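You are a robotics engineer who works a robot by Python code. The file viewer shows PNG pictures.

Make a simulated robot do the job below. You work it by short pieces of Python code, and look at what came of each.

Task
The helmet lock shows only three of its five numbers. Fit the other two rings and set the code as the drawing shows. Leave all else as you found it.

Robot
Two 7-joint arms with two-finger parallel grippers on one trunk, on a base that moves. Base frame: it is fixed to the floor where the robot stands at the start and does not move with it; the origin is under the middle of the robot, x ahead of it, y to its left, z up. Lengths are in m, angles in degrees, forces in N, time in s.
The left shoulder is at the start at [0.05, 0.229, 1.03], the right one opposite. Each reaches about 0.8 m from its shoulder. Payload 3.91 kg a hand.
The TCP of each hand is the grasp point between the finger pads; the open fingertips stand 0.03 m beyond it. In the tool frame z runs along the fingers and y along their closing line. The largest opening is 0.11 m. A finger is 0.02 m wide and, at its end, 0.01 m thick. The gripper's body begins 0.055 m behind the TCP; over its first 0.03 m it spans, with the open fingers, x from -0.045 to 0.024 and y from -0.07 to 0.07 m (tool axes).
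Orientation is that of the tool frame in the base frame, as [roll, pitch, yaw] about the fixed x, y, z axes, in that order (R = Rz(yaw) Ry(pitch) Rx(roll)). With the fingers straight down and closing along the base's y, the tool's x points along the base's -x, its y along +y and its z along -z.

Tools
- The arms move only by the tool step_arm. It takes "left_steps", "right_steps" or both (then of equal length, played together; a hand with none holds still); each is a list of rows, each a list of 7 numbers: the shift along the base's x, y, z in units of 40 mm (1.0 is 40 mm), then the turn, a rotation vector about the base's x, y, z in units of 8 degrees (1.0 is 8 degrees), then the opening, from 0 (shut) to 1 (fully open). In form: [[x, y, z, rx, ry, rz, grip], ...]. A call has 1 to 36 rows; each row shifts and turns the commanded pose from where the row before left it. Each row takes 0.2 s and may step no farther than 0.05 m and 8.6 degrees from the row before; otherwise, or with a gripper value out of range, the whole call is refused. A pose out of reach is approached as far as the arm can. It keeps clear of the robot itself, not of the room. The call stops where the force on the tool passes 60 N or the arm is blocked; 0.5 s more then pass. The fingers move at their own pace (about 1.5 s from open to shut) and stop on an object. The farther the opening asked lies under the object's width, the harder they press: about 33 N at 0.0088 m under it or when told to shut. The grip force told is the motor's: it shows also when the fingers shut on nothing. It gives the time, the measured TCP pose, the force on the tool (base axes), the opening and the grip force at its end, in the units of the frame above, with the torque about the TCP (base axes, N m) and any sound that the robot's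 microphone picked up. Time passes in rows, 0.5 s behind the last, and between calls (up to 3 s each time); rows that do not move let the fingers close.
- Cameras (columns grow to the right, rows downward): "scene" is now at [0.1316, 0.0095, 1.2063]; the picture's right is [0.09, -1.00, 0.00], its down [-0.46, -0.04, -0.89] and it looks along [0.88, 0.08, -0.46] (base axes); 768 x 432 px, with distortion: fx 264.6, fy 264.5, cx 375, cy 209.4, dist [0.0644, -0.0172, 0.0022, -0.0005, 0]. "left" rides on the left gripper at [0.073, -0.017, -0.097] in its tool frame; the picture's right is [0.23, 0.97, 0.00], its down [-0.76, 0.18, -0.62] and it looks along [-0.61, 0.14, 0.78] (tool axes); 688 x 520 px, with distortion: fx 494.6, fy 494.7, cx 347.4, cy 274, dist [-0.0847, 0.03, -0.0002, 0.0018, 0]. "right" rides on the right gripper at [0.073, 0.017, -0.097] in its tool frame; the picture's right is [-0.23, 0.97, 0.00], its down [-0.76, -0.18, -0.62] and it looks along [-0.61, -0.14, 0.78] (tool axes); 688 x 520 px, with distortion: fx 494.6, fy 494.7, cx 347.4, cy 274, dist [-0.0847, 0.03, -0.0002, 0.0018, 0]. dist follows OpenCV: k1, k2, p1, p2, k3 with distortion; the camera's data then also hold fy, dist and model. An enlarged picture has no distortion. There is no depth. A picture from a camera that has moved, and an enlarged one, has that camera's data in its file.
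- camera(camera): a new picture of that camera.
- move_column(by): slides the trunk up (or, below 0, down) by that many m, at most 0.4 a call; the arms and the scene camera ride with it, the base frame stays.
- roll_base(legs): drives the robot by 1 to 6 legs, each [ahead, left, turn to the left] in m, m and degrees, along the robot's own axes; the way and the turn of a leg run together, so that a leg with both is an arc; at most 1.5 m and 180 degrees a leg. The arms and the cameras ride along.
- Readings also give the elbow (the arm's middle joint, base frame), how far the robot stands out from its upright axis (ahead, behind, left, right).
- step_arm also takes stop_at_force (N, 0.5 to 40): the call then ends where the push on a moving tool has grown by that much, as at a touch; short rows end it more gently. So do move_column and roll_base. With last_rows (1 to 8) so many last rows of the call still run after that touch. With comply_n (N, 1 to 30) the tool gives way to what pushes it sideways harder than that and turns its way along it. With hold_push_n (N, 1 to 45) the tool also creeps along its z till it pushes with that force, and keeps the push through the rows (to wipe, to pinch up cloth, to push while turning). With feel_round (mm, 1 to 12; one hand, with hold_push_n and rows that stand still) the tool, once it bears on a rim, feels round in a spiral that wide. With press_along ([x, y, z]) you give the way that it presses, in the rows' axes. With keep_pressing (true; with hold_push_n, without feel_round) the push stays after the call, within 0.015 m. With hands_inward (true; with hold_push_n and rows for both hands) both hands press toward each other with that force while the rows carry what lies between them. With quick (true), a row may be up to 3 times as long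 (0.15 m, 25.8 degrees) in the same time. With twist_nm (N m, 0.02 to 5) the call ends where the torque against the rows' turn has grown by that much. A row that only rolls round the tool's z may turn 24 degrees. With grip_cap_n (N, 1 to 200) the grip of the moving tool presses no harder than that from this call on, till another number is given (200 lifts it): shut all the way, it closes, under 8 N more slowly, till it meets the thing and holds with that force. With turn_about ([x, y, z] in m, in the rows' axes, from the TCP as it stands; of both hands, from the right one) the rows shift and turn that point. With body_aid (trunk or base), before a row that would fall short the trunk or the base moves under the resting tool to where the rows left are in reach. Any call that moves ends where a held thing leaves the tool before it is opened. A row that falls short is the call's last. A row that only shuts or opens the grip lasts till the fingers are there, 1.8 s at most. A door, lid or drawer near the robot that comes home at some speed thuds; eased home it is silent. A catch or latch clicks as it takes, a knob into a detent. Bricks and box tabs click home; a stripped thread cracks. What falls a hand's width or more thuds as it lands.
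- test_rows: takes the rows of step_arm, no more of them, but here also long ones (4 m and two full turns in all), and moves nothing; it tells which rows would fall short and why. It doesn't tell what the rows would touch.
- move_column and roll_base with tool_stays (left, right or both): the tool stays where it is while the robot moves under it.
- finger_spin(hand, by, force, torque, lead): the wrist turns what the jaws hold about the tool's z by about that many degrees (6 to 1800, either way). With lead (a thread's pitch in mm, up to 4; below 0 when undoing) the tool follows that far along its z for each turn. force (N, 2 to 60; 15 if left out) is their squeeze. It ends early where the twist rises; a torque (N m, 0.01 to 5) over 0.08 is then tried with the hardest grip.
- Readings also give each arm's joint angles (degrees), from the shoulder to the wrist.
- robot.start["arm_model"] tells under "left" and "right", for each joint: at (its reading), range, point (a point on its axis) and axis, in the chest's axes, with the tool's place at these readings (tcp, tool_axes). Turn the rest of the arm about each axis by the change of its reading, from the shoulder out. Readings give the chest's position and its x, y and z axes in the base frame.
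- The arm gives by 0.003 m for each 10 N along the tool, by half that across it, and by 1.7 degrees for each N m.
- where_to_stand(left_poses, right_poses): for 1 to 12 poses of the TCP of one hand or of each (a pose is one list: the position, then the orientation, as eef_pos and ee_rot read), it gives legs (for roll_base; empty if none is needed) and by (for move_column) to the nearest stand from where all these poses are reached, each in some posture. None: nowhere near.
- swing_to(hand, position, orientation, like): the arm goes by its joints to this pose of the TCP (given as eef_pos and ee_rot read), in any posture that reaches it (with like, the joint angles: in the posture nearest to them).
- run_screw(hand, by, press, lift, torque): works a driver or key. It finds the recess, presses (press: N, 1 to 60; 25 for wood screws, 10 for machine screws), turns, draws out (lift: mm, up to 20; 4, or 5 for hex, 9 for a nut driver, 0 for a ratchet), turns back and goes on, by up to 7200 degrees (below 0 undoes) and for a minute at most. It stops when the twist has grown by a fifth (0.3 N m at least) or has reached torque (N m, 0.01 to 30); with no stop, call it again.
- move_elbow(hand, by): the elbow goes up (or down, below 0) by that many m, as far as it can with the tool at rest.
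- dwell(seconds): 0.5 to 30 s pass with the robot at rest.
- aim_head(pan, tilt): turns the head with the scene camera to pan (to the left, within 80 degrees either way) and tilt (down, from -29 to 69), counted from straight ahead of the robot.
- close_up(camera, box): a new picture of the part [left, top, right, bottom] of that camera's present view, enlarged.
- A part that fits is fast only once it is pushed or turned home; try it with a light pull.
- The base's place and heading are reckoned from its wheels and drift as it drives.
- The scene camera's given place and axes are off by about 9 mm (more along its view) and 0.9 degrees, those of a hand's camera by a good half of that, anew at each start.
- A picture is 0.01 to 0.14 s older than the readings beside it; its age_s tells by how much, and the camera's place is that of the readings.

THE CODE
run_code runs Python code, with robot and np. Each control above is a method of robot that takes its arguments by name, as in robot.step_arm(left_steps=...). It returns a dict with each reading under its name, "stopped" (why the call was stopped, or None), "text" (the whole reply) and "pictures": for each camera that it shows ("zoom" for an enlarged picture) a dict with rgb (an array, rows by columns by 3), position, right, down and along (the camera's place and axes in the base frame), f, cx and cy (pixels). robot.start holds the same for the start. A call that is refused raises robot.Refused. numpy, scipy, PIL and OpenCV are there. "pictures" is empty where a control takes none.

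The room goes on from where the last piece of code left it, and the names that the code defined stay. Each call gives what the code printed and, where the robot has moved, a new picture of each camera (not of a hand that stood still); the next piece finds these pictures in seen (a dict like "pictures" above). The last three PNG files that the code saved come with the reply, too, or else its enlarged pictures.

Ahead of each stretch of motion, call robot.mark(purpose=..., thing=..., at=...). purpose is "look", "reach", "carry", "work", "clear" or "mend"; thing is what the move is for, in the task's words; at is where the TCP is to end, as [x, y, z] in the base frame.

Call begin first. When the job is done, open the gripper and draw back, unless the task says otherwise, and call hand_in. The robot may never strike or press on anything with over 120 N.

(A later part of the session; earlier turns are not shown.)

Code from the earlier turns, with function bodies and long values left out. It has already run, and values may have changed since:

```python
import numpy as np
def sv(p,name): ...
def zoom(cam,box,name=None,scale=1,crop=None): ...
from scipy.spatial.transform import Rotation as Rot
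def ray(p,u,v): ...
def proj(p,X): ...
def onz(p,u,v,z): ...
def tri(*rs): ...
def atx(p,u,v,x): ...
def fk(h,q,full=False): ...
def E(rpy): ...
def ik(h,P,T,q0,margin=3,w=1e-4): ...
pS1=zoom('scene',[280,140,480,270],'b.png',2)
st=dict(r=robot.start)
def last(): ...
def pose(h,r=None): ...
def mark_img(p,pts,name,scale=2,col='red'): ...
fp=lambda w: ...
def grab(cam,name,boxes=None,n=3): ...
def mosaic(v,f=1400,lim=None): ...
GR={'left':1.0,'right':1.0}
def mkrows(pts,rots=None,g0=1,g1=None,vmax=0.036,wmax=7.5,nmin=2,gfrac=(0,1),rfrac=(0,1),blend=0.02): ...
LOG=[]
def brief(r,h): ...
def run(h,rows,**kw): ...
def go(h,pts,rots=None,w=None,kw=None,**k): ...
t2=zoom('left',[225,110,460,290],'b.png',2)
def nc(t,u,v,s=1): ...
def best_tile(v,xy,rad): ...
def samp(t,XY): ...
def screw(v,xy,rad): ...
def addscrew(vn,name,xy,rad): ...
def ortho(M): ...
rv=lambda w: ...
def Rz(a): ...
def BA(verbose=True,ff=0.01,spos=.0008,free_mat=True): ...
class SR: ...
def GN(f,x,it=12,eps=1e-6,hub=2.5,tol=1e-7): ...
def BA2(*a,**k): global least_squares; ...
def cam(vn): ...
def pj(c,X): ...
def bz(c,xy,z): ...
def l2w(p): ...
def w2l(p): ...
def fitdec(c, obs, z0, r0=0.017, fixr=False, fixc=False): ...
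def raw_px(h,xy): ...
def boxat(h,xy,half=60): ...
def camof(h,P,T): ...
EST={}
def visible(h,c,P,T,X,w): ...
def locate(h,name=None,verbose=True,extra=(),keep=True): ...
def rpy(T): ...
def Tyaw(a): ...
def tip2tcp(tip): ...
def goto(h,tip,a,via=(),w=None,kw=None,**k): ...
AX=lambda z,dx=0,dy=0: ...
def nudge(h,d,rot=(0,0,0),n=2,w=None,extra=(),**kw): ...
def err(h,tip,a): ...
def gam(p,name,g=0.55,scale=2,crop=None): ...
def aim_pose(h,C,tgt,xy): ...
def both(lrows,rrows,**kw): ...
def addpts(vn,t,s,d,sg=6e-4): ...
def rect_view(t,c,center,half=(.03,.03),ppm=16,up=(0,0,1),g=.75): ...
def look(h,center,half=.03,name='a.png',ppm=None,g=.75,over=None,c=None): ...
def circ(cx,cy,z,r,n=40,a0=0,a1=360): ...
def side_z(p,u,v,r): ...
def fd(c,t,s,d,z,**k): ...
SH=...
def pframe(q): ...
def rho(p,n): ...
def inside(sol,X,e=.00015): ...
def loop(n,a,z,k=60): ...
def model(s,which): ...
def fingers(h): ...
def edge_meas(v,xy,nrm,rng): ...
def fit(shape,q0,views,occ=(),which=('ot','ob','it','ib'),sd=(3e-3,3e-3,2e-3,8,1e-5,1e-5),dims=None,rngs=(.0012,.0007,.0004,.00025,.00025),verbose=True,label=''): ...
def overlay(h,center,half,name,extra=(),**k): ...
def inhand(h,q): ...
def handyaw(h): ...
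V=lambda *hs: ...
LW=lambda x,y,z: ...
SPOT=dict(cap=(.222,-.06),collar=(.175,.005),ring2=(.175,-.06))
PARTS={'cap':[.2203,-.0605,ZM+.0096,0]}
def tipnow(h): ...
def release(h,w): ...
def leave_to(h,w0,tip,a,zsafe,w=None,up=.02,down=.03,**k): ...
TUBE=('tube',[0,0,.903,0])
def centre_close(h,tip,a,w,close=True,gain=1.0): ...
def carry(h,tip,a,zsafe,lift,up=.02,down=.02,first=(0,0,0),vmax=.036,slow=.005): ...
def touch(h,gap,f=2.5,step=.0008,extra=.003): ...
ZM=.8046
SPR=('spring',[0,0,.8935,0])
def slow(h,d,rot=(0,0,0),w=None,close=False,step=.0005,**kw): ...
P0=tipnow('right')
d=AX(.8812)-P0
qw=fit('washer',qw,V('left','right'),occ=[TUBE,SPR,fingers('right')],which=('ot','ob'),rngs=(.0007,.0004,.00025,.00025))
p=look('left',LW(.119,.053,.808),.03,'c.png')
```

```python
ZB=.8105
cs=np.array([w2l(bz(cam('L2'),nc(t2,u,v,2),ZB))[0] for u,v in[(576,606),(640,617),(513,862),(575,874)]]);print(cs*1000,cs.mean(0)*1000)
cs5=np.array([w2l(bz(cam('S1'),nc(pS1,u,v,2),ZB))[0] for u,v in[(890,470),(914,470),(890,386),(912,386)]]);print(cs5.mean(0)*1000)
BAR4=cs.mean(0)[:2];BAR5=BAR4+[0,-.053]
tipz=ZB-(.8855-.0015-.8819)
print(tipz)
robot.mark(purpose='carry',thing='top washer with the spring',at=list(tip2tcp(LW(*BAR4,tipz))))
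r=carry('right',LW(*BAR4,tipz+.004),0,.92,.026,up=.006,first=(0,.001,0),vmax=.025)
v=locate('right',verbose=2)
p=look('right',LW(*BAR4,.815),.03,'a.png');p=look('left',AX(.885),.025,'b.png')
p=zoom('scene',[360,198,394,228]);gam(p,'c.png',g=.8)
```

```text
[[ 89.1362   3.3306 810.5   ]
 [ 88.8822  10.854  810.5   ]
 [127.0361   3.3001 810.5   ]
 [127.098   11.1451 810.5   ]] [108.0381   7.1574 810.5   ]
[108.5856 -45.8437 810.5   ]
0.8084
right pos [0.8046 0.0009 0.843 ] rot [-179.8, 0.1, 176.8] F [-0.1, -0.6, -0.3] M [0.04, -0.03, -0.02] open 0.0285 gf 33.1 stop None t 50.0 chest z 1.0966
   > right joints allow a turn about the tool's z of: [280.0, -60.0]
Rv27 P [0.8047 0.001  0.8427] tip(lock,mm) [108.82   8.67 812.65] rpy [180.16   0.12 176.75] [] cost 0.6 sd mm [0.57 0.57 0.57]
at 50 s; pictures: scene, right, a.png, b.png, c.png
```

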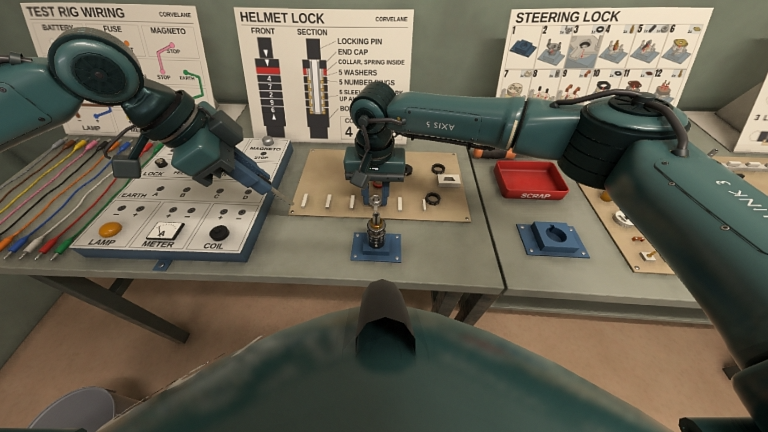

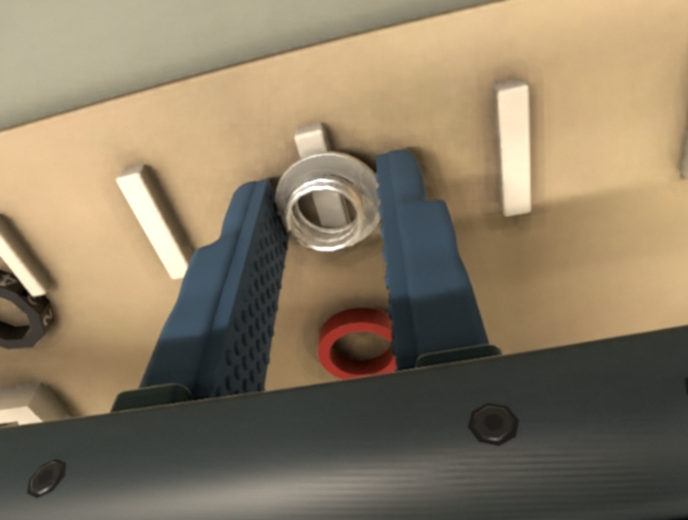

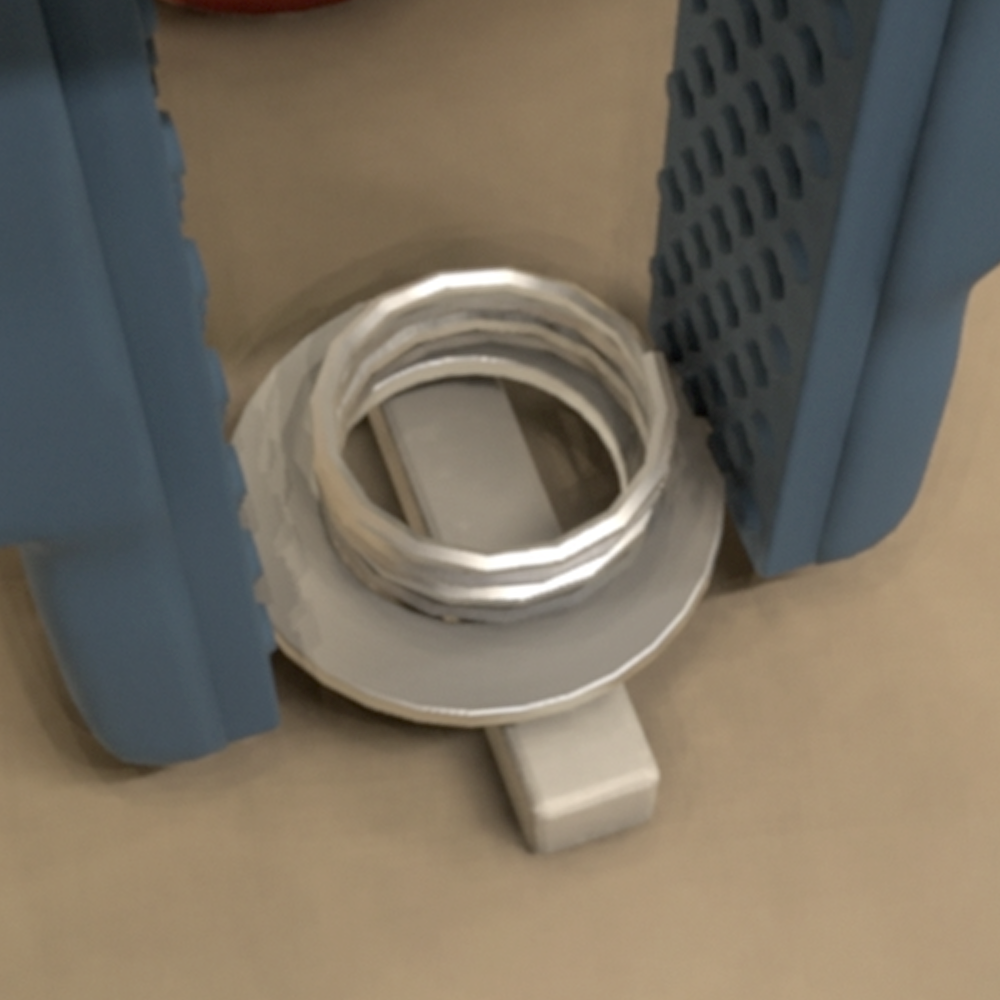

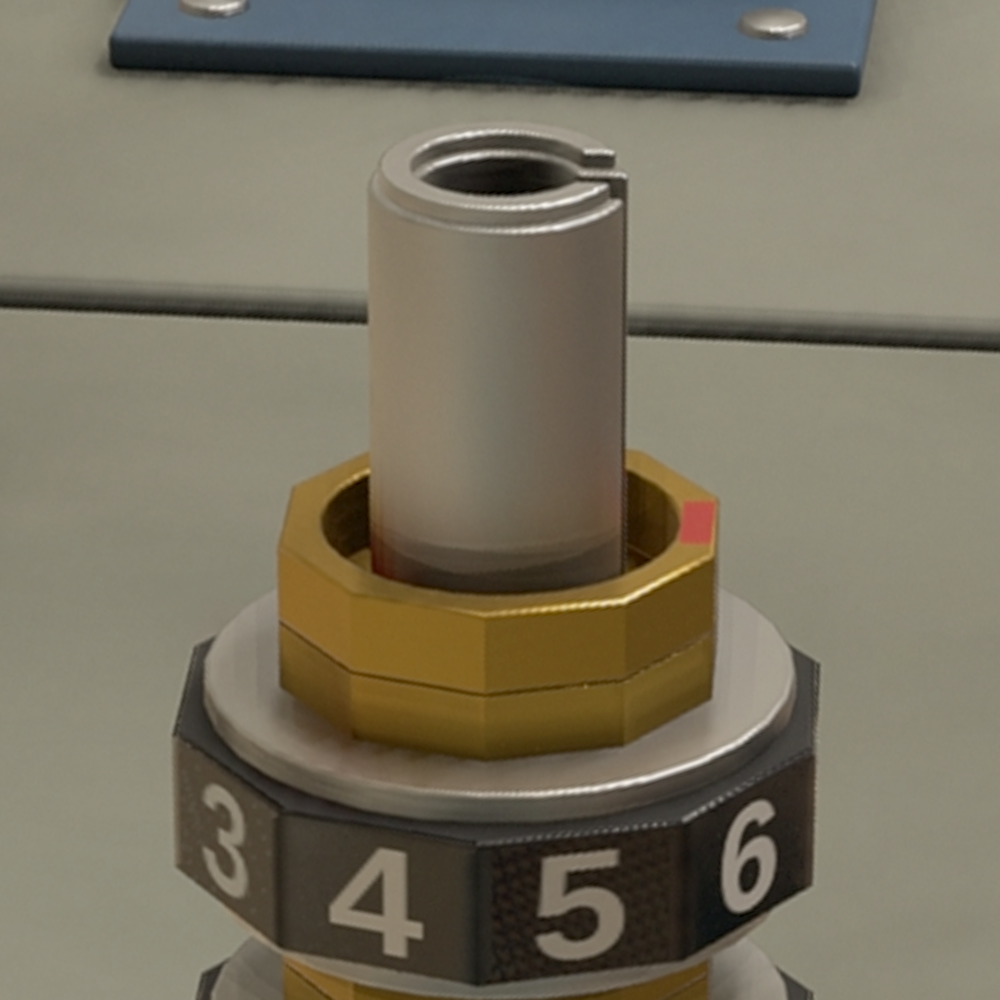

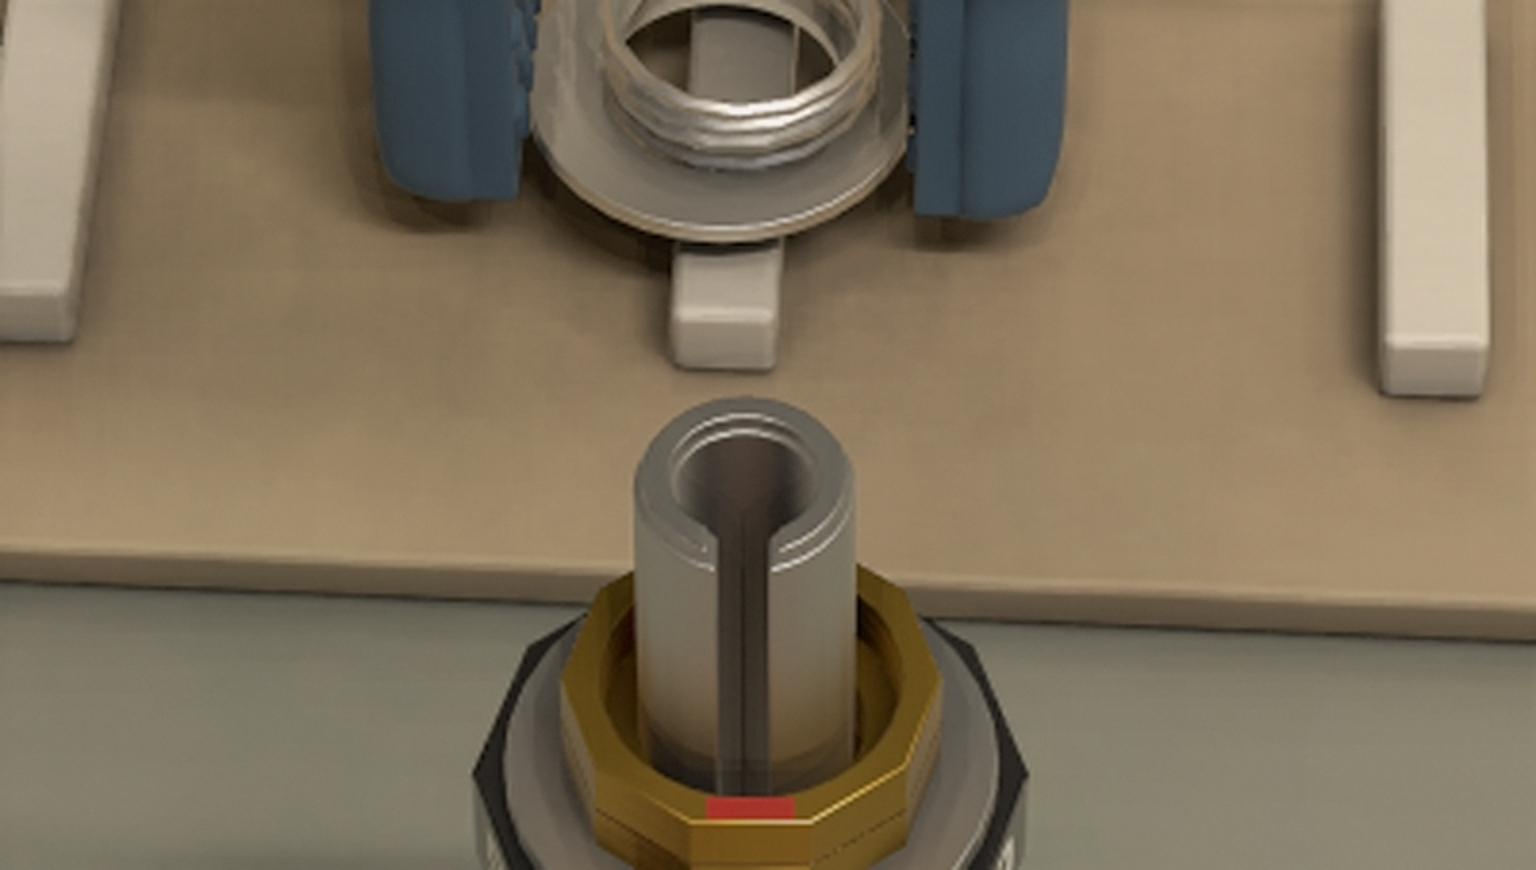

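```python
g=GR['right']
rows=[[0,-.0003/.04,-.001/.04,0,0,0,g]]*2+[[0,0,-.0007/.04,0,0,0,g]]*7
r=run('right',rows,stop_at_force=2)
v=locate('right')
p=zoom('scene',[360,190,394,220]);gam(p,'a.png',g=.8)
robot.mark(purpose='clear',thing='top washer with the spring',at=list(EST['right'][0]))
release('right',.043)
v=locate('right')
p=look('right',LW(*BAR4,.812),.03,'b.png')
p=zoom('scene',[360,190,394,220]);gam(p,'c.png',g=.8)
```

```text
right pos [0.8021 0.     0.8393] rot [-179.9, 0.1, 176.8] F [-0.7, -0.5, 0.7] M [0.02, 0.02, 0.03] open 0.0285 gf 32.8 stop stopped in row 7 (right hand): the force on the tool changed by as much as was asked; the commanded pose now lies on the row's line, as far along as the tool got t 51.9 chest z 1.0966
   > right joints allow a turn about the tool's z of: [280.0, -60.0]
   > stopped in row 7 (right hand): the force on the tool changed by as much as was asked; the commanded pose now lies on the row's line, as far along as the tool got
Rv28 P [ 0.8024 -0.0001  0.8391] tip(lock,mm) [106.53   7.44 809.15] rpy [180.12   0.04 176.75] [] cost 0.6 sd mm [0.57 0.57 0.57]
right pos [ 0.8021 -0.0001  0.8392] rot [-179.9, 0.1, 176.8] F [0.5, -0.2, 1.0] M [0.03, -0.03, 0.02] open 0.0436 gf 0.0 stop None t 52.7 chest z 1.0966
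   > right joints allow a turn about the tool's z of: [280.0, -60.0]
Rv29 P [ 0.8024 -0.0002  0.839 ] tip(lock,mm) [106.58   7.34 809.04] rpy [180.12   0.04 176.75] [] cost 0.7 sd mm [0.57 0.57 0.57]
at 53 s; pictures: scene, right, a.png, b.png, c.png
```

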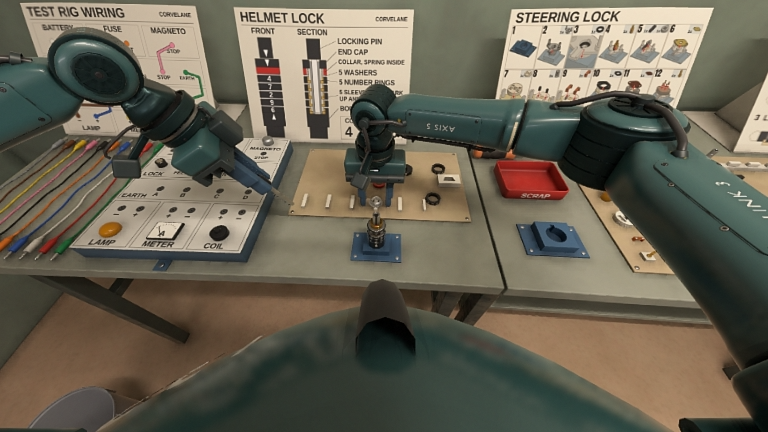

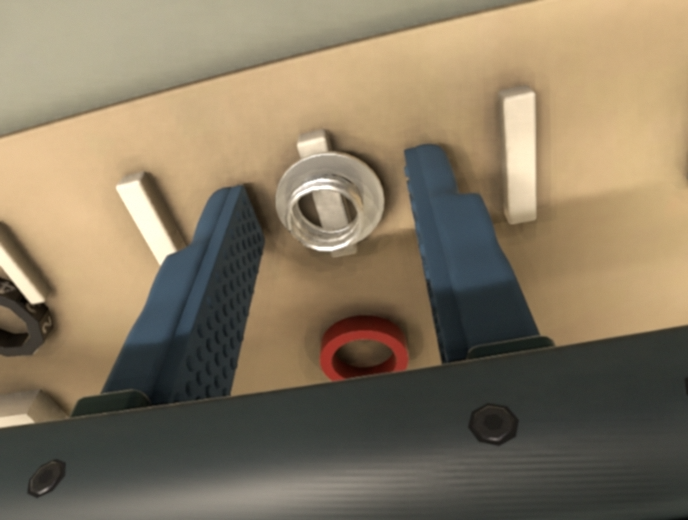

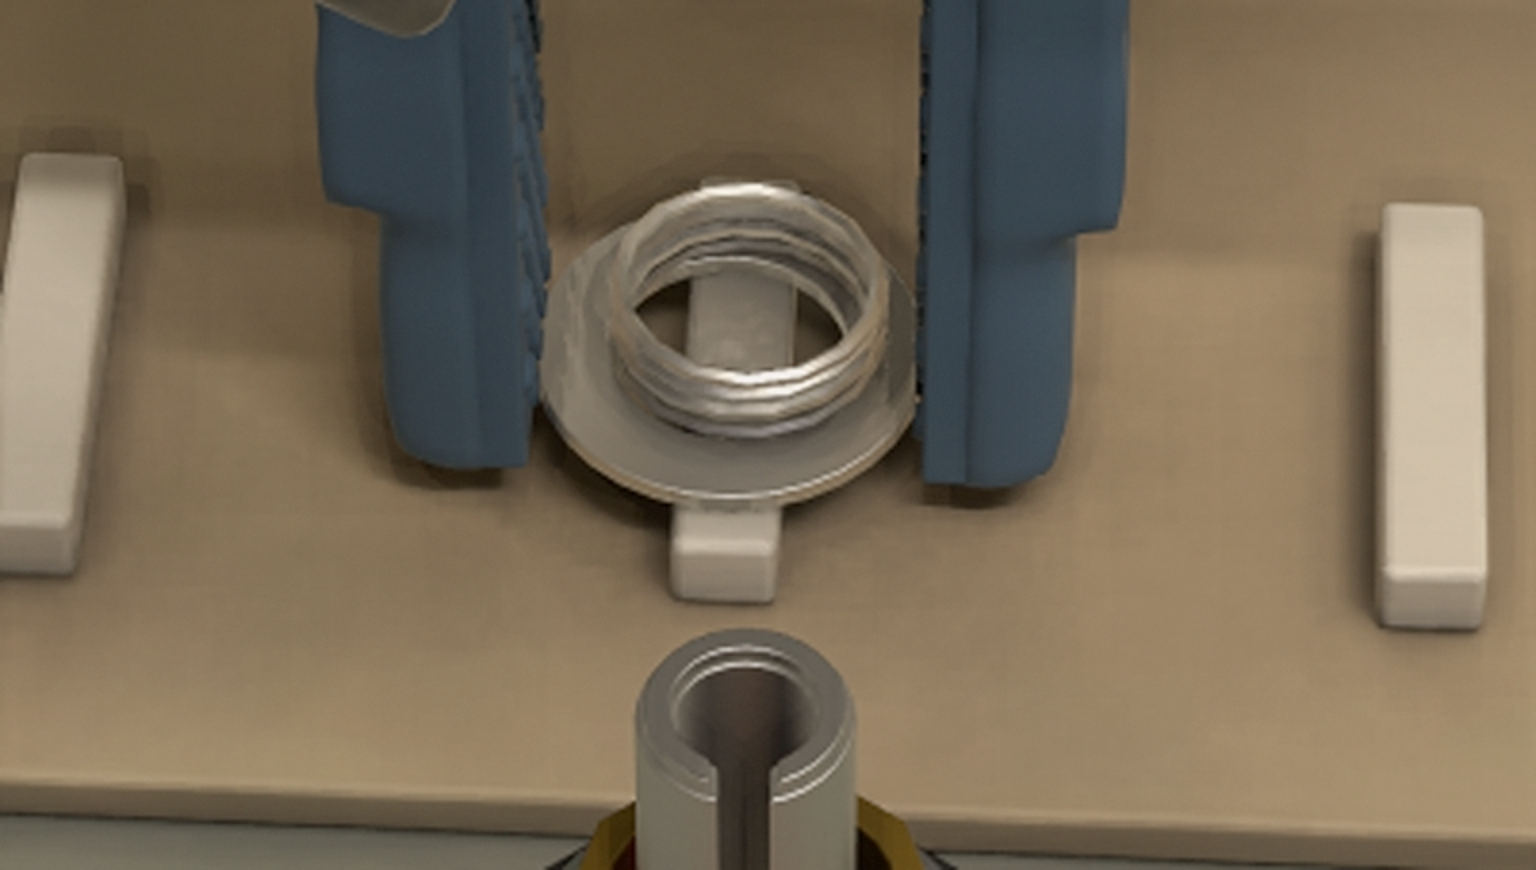

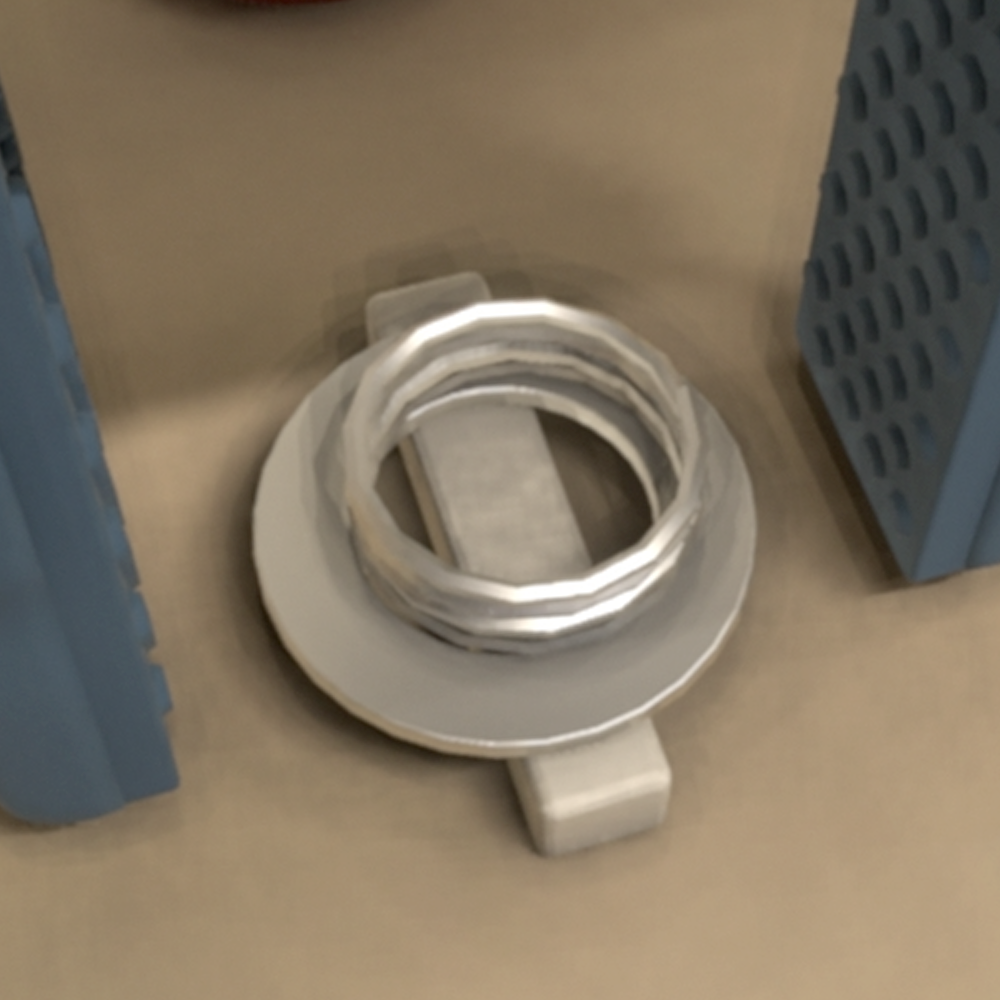

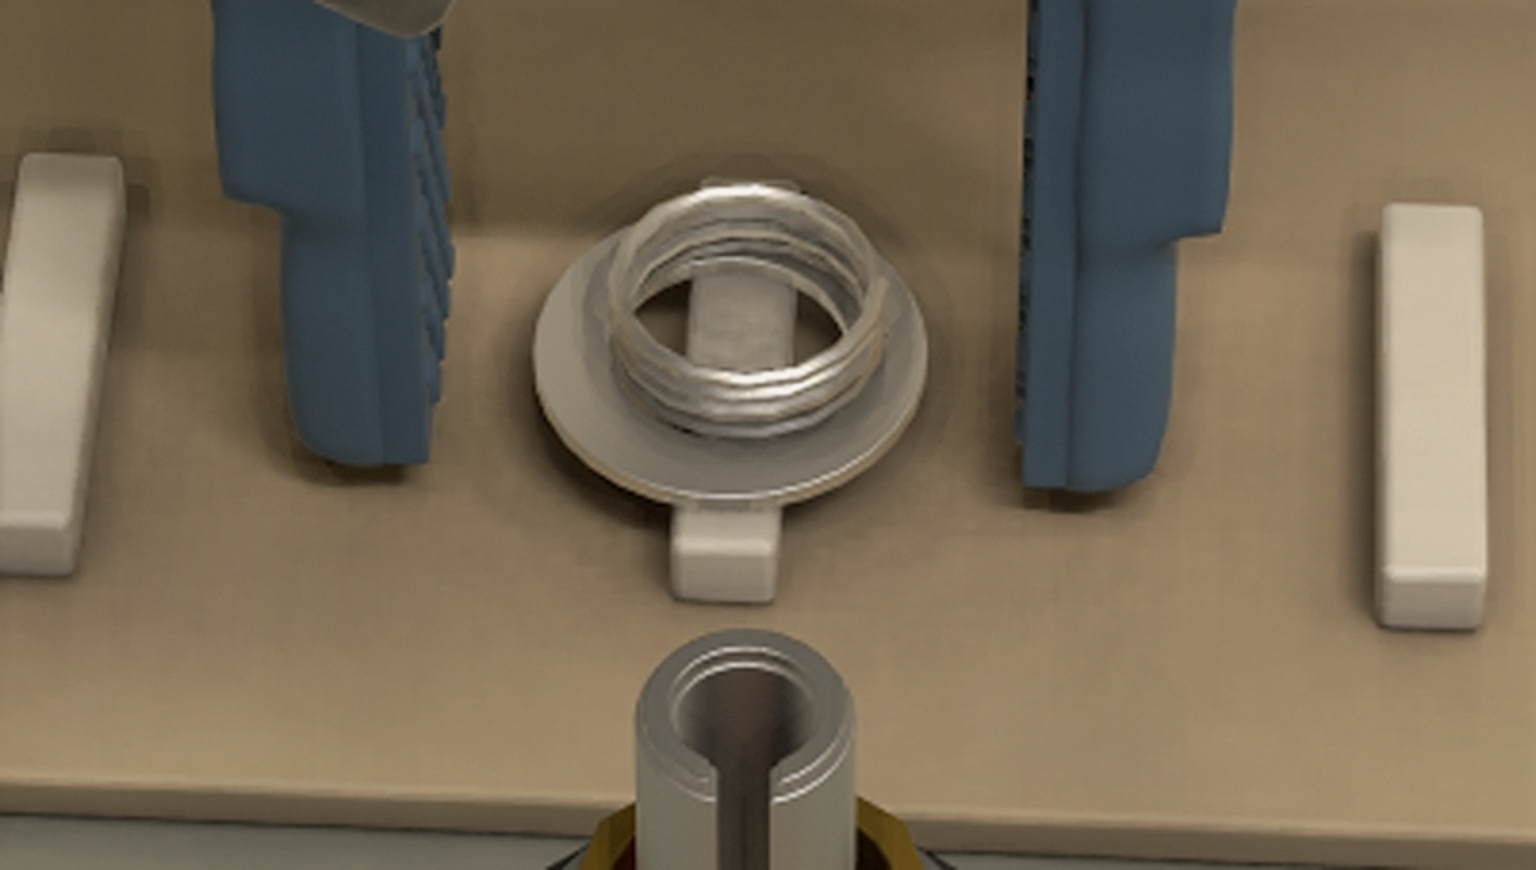

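```python
PARTS['w1']=[.1075,.0073,ZB+.0015,0]
vL=locate('left');look('left',AX(.878),.025,None)
SH['sleeve'].update(ao=.0108,ai=.009,H=.008)
qs1=fit('sleeve',[0,0,.8838,1.5],V('left'),occ=[TUBE],which=('ot','ob','it'),sd=(1e-3,2e-4,1e-3,5),dims=dict(ao=3e-4,ai=3e-4,H=3e-4),rngs=(.0007,.0004,.00025,.00025))
qr2=fit('ring',[0,0,.874,1.5],V('left'),occ=[TUBE,('sleeve',qs1),('washer',[0,0,.8757,0])],which=('ot','ob'),sd=(1e-3,2e-4,1e-3,5),dims=dict(ao=3e-4,H=3e-4),rngs=(.0007,.0004,.00025,.00025))
robot.mark(purpose='reach',thing='number ring 7',at=list(tip2tcp(AX(.8678))))
r=leave_to('right',None,AX(.8678),18+1.5,.93,up=.016,down=.03)
v=locate('right')
r=robot.dwell(seconds=0.8);st['r']=r
v=locate('right');vL=locate('left')
p=look('right',AX(.88),.028,'a.png');p=look('left',AX(.878),.028,'b.png')
```

```text
Lv30 P [0.733  0.1958 0.9592] tip(lock,mm) [ 30.82 187.02 932.18] rpy [179.85  25.82 108.96] ['sNR', 'sNL', 'sFL', 'mNL', 'mFL'] cost 2.5 sd mm [0.15 0.15 0.16]
sleeve xyz mm [  0.06  -0.   883.77] yaw 3.22 tilt [ 0. -0.] {'ao': 10.86, 'ai': 8.92, 'H': 7.84} n [112] med 0.037 mm, in 0.91
ring xyz mm [  0.14   0.   874.  ] yaw 2.74 tilt [-0.  0.] {'ao': 16.08, 'H': 7.54} n [62] med 0.023 mm, in 0.98
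right pos [ 0.6949 -0.0016  0.8961] rot [179.7, -0.1, -163.9] F [0.3, 0.4, 0.3] M [0.01, -0.03, -0.02] open 0.0436 gf 0.0 stop None t 55.2 chest z 1.0966
   > right joints allow a turn about the tool's z of: [280.0, -60.0]
Rv31 P [ 0.6949 -0.0023  0.8973] tip(lock,mm) [ -0.84  -0.86 867.35] rpy [179.69  -0.2  196.12] ['sNR', 'sNL', 'sFR'] cost 6.1 sd mm [0.11 0.12 0.09]
Rv32 P [ 0.6948 -0.0023  0.8976] tip(lock,mm) [ -0.84  -0.82 867.58] rpy [179.65  -0.08 196.15] ['sNR', 'sNL', 'sFR', 'mNL'] cost 5.6 sd mm [0.1  0.08 0.08]
Lv33 P [0.733  0.1958 0.9592] tip(lock,mm) [ 30.85 187.01 932.17] rpy [179.86  25.81 108.95] ['sNR', 'sNL', 'sFL', 'mNR', 'mNL', 'mFL'] cost 2.8 sd mm [0.15 0.13 0.15]
at 56 s; pictures: scene, right, a.png, b.png
```

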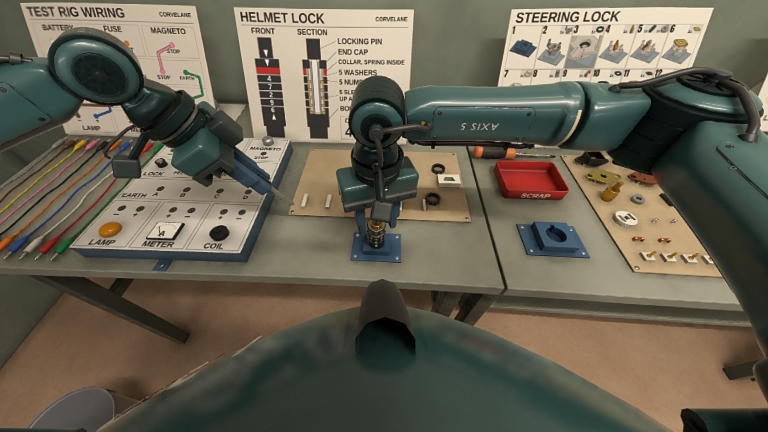

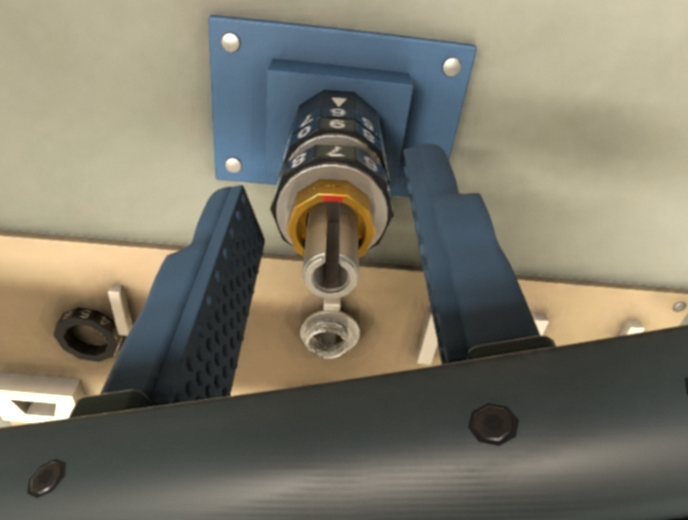

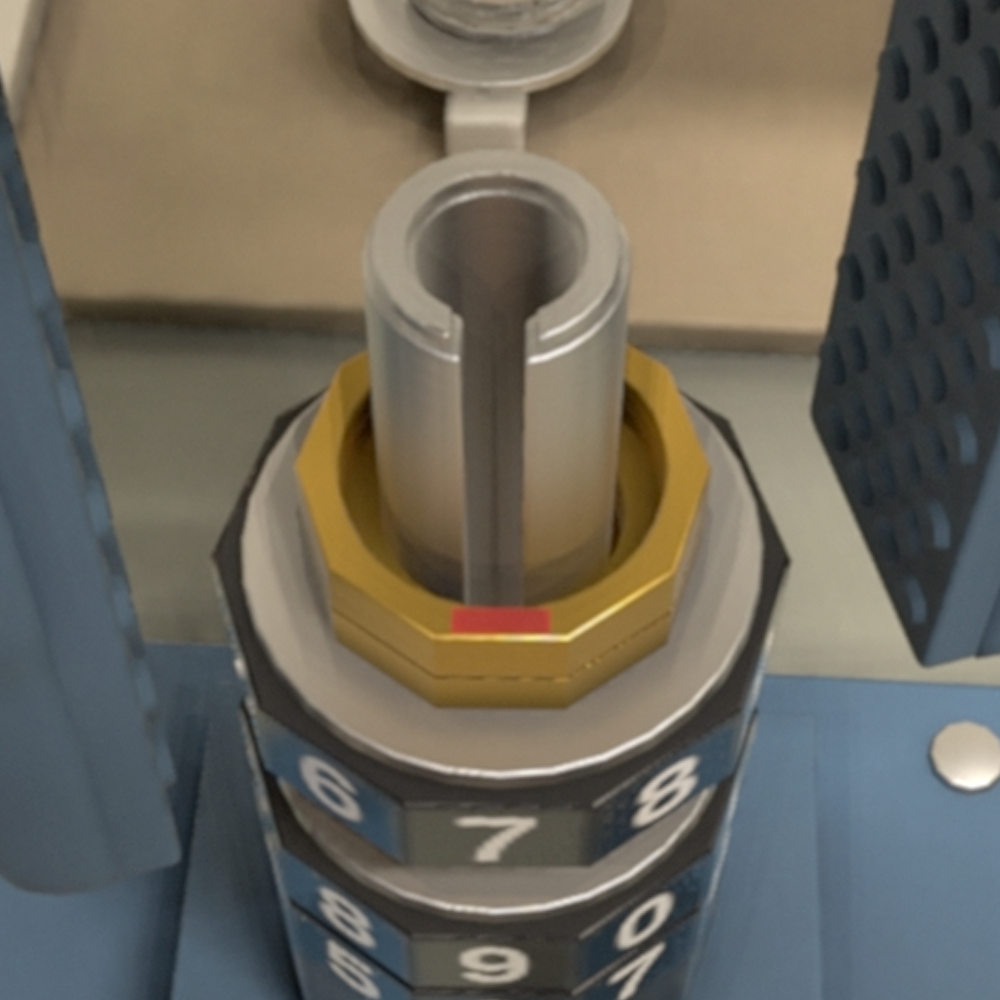

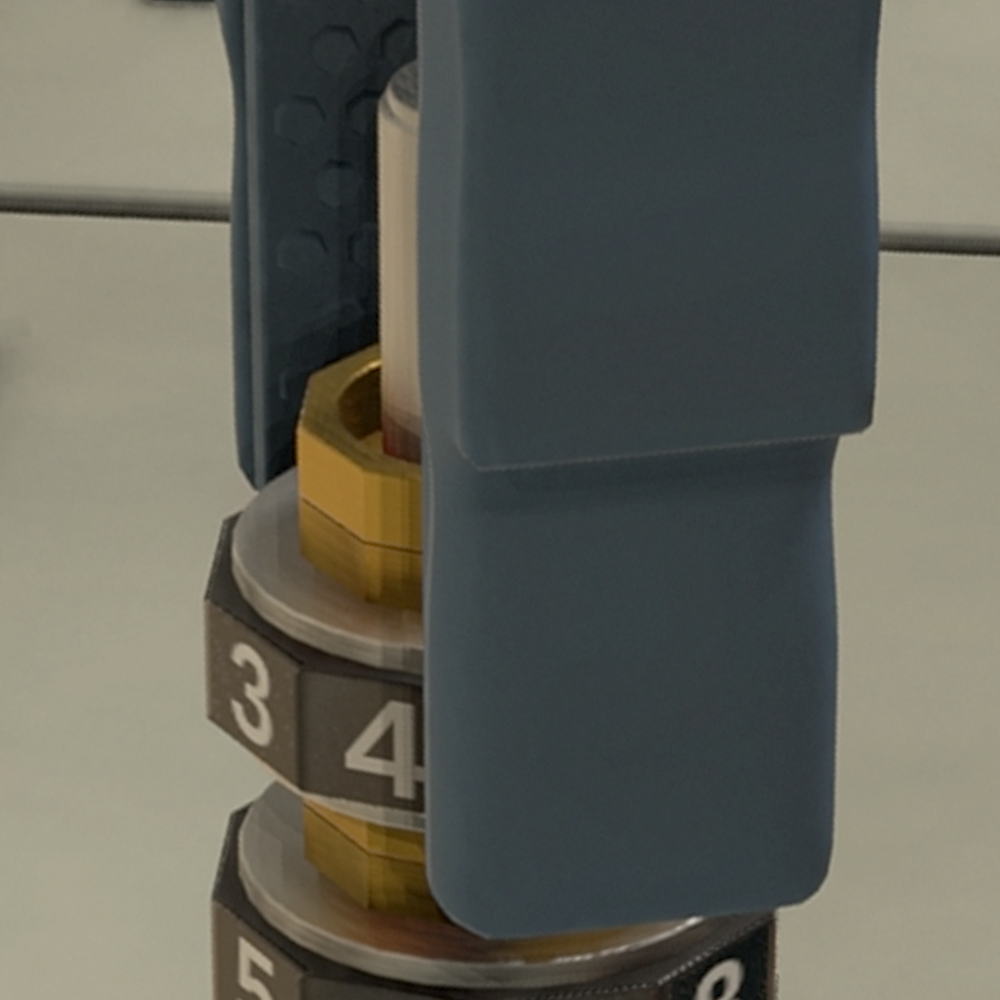

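```python
SH['sleeve'].update(ao=.01085,ai=.0089,H=.0079);SH['ring'].update(ao=.01603,H=.0076)
look('right',AX(.88),.028,None)
def stackfit(qs,qr,views,z=True):
    F=fingers('right')
    qs=fit('sleeve',qs,views,occ=[TUBE,F],which=('ot','ob','it'),sd=(1e-3,1e-3,1e-3 if z else 1e-5,5),rngs=(.0009,.0006,.0004,.00025,.00025))
    qr=fit('ring',qr,views,occ=[TUBE,F,('sleeve',qs),('washer',[qr[0],qr[1],qr[2]+.0017,0])],which=('ot','ob'),sd=(1e-3,1e-3,1e-3 if z else 1e-5,5),rngs=(.0007,.0004,.00025,.00025))
    return qs,qr
qs1,qr2=stackfit(qs1,qr2,V('right','left'))
TIP=dict(no=0,ao=.0059,ni=0,ai=.0044,H=.001)
qt=fit(TIP,[0,0,.9028,0],V('right'),which=('ot','it'),sd=(1e-3,1e-3,1e-5,1e-3),rngs=(.0005,.0003,.0002),label='tube tip')
for l in LOG:
    if l[0]=='right': print(np.round(l[1]*[1000,1000,1000,1,1,1],1),l[3]['right_joint angles'])
P0=tipnow('right');d=AX(.8675)-P0
r=slow('right',d,(0,0,1.2),w=.038)
v=locate('right');print('moved',(tipnow('right')-P0)*1000)
```

```text
sleeve xyz mm [ -0.09  -0.13 883.68] yaw 2.50 tilt [ 0. -0.] {} n [110, 34] med 0.055 mm, in 0.79
ring xyz mm [  0.04  -0.   873.93] yaw 2.90 tilt [0. 0.] {} n [58, 24] med 0.072 mm, in 0.61
tube tip xyz mm [ -0.08   0.17 902.8 ] yaw -0.00 tilt [ 0. -0.] {} n [109] med 0.063 mm, in 0.83
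[  8.1 178.4 -90.9   0.    0.  -21.2] [95.4, 16.2, -88.6, 103.3, -84.1, 91.5, -71.7]
[ -0.8   0.  -21.1  -0.1  -0.3  -0.1] [93.6, 16.3, -90.4, 104.3, -86.8, 89.7, -70.9]
[ 0.8 -0.3 -0.3 -0.   0.3 -0.1] [93.5, 16.2, -90.3, 103.7, -86.5, 89.8, -71.0]
[0. 0. 3. 0. 0. 0.] [93.7, 16.3, -90.1, 103.8, -86.3, 90.0, -70.9]
[ 0.   0.  -2.6  0.   0.   0. ] [93.6, 16.3, -90.3, 104.0, -86.6, 89.8, -70.7]
[ 0.  0.  0.  0.  0. 24.] [93.4, 16.3, -90.1, 103.9, -86.8, 89.9, -75.7]
[0. 0. 4. 0. 0. 6.] [93.7, 16.1, -89.6, 103.7, -86.4, 90.5, -81.8]
[217.5 -73.9 -90.6  -0.1   0.2  -5.4] [84.2, 6.0, -92.6, 44.5, -91.8, 83.8, -125.1]
[ 0.   0.  -8.4  0.   0.   0. ] [83.7, 6.0, -92.8, 44.4, -91.9, 83.2, -125.1]
[0. 0. 0. 0. 0. 0.] [83.7, 6.0, -92.7, 44.4, -91.9, 83.2, -125.1]
[-217.4   73.5   82.1    0.1   -0.1   12.9] [91.0, 15.7, -89.6, 103.6, -89.0, 90.6, -88.9]
[ 0.3 -2.6  1.   0.1  0.   0. ] [91.0, 16.8, -89.2, 104.3, -88.9, 90.3, -89.3]
[174.5  -3.9 -77.7  -0.4   0.1   0.1] [83.7, 3.1, -92.6, 54.4, -93.4, 84.1, -125.2]
[ 0.   0.  -7.3  0.   0.   0. ] [83.4, 2.8, -92.7, 53.8, -93.5, 83.9, -125.4]
[0. 0. 0. 0. 0. 0.] [83.4, 3.0, -92.7, 54.0, -93.5, 83.9, -125.4]
[-174.4    6.7   72.7    0.1   -0.1    0. ] [89.7, 16.1, -89.4, 103.4, -90.1, 90.8, -89.4]
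[-1.6 -0.1  1.3  0.   0.   0. ] [89.8, 16.3, -89.2, 103.9, -89.9, 90.9, -89.2]
[108.2   1.7 -69.5   0.2  -0.1   0. ] [83.6, 9.6, -92.9, 75.9, -95.4, 84.8, -110.1]
[ 0.  -0.6 -6.9  0.   0.   0. ] [83.3, 9.8, -93.1, 76.1, -95.6, 84.5, -110.0]
[0. 0. 0. 0. 0. 0.] [83.3, 9.8, -93.0, 76.1, -95.6, 84.5, -110.0]
[-106.8   -1.2   58.8    0.1    0.1   19.4] [87.8, 16.6, -89.6, 104.2, -92.0, 90.1, -108.7]
nudge mm [ 0.88  0.77 -0.08] [0.  0.  1.2]
right pos [ 0.696  -0.0014  0.8979] rot [179.7, -0.1, -162.9] F [0.4, 0.9, 0.7] M [-0.02, -0.02, 0.01] open 0.0376 gf 0.0 stop None t 56.7 chest z 1.0966
   > right joints allow a turn about the tool's z of: [280.0, -60.0]
Rv34 P [ 0.6965 -0.0016  0.8986] tip(lock,mm) [  0.73  -0.06 868.58] rpy [179.68  -0.09 197.17] ['sNR', 'sNL', 'sFR', 'mNL'] cost 1.9 sd mm [0.1  0.08 0.08]
moved [1.6124 0.6684 1.003 ]
at 57 s; pictures: scene, right, 365_zoom.png, 366_zoom.png, 367_zoom.png
```

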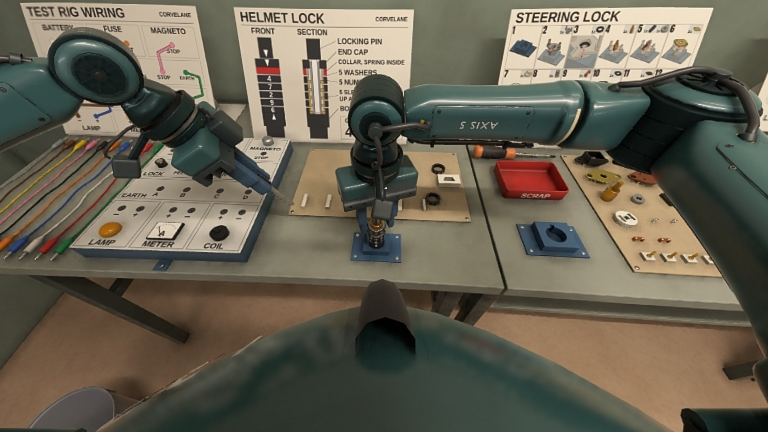

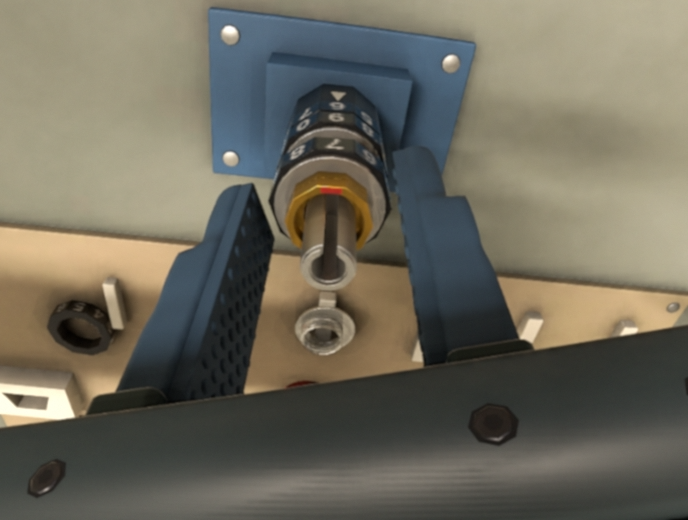

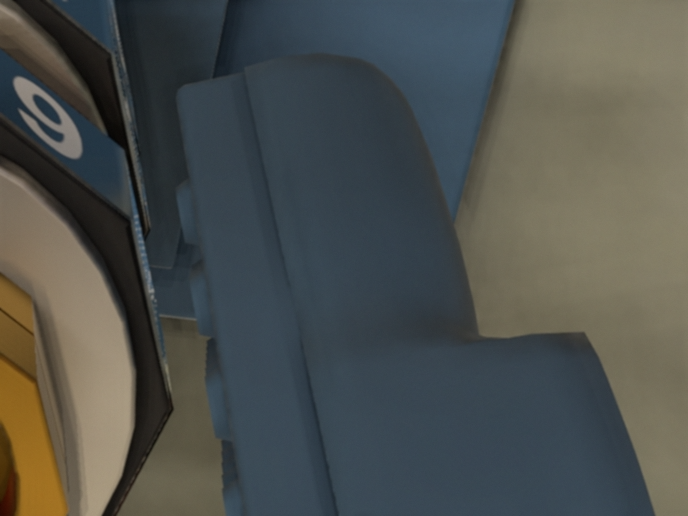

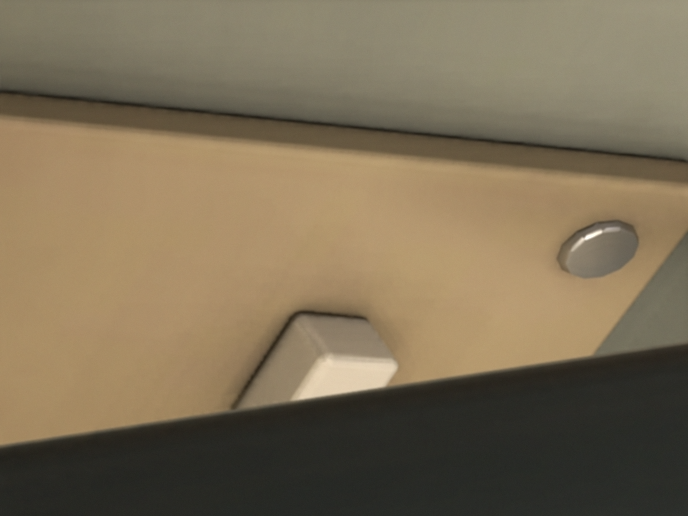

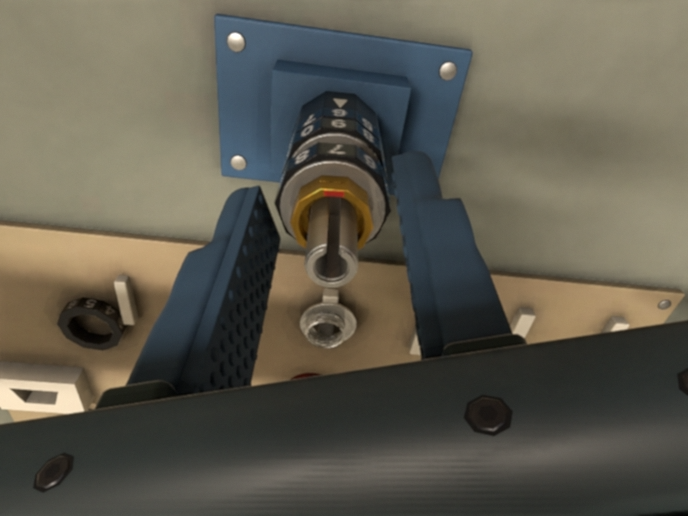

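```python
r=run('right',[[0,0,0,0,0,0,0]],grip_cap_n=7)
v=locate('right');vL=locate('left')
look('right',AX(.88),.028,None);look('left',AX(.878),.028,None)
qs1,qr2=stackfit(qs1,qr2,V('right','left'));print(inhand('right',qs1),inhand('right',qr2))
overlay('right',AX(.88),.028,'a.png');overlay('left',AX(.878),.028,'b.png')
```

```text
right pos [ 0.6962 -0.0015  0.8979] rot [179.7, -0.1, -162.9] F [-0.3, 0.1, 2.4] M [-0.02, 0.01, 0.0] open 0.0319 gf 4.8 stop None t 57.9 chest z 1.0967
   > right joints allow a turn about the tool's z of: [280.0, -60.0]
Rv35 P [ 0.6966 -0.0017  0.8985] tip(lock,mm) [  0.93  -0.14 868.54] rpy [179.67  -0.08 197.17] ['sNR', 'sNL', 'sFR', 'mNL'] cost 1.9 sd mm [0.1  0.08 0.08]
Lv36 P [0.7329 0.1958 0.9592] tip(lock,mm) [ 30.76 187.02 932.2 ] rpy [179.84  25.82 108.95] ['sNR', 'sNL', 'sFL', 'mNR', 'mNL', 'mFL'] cost 2.8 sd mm [0.15 0.13 0.15]
sleeve xyz mm [ -0.08  -0.21 883.63] yaw 2.39 tilt [ 0. -0.] {} n [110, 13] med 0.052 mm, in 0.83
ring xyz mm [  0.11  -0.44 873.93] yaw 3.11 tilt [0. 0.] {} n [42, 21] med 0.061 mm, in 0.63
(array([  0.99,   0.37, -15.09]), -18.13) (array([ 0.88,  0.04, -5.39]), -17.41)
at 58 s; pictures: scene, right, a.png, b.png
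```

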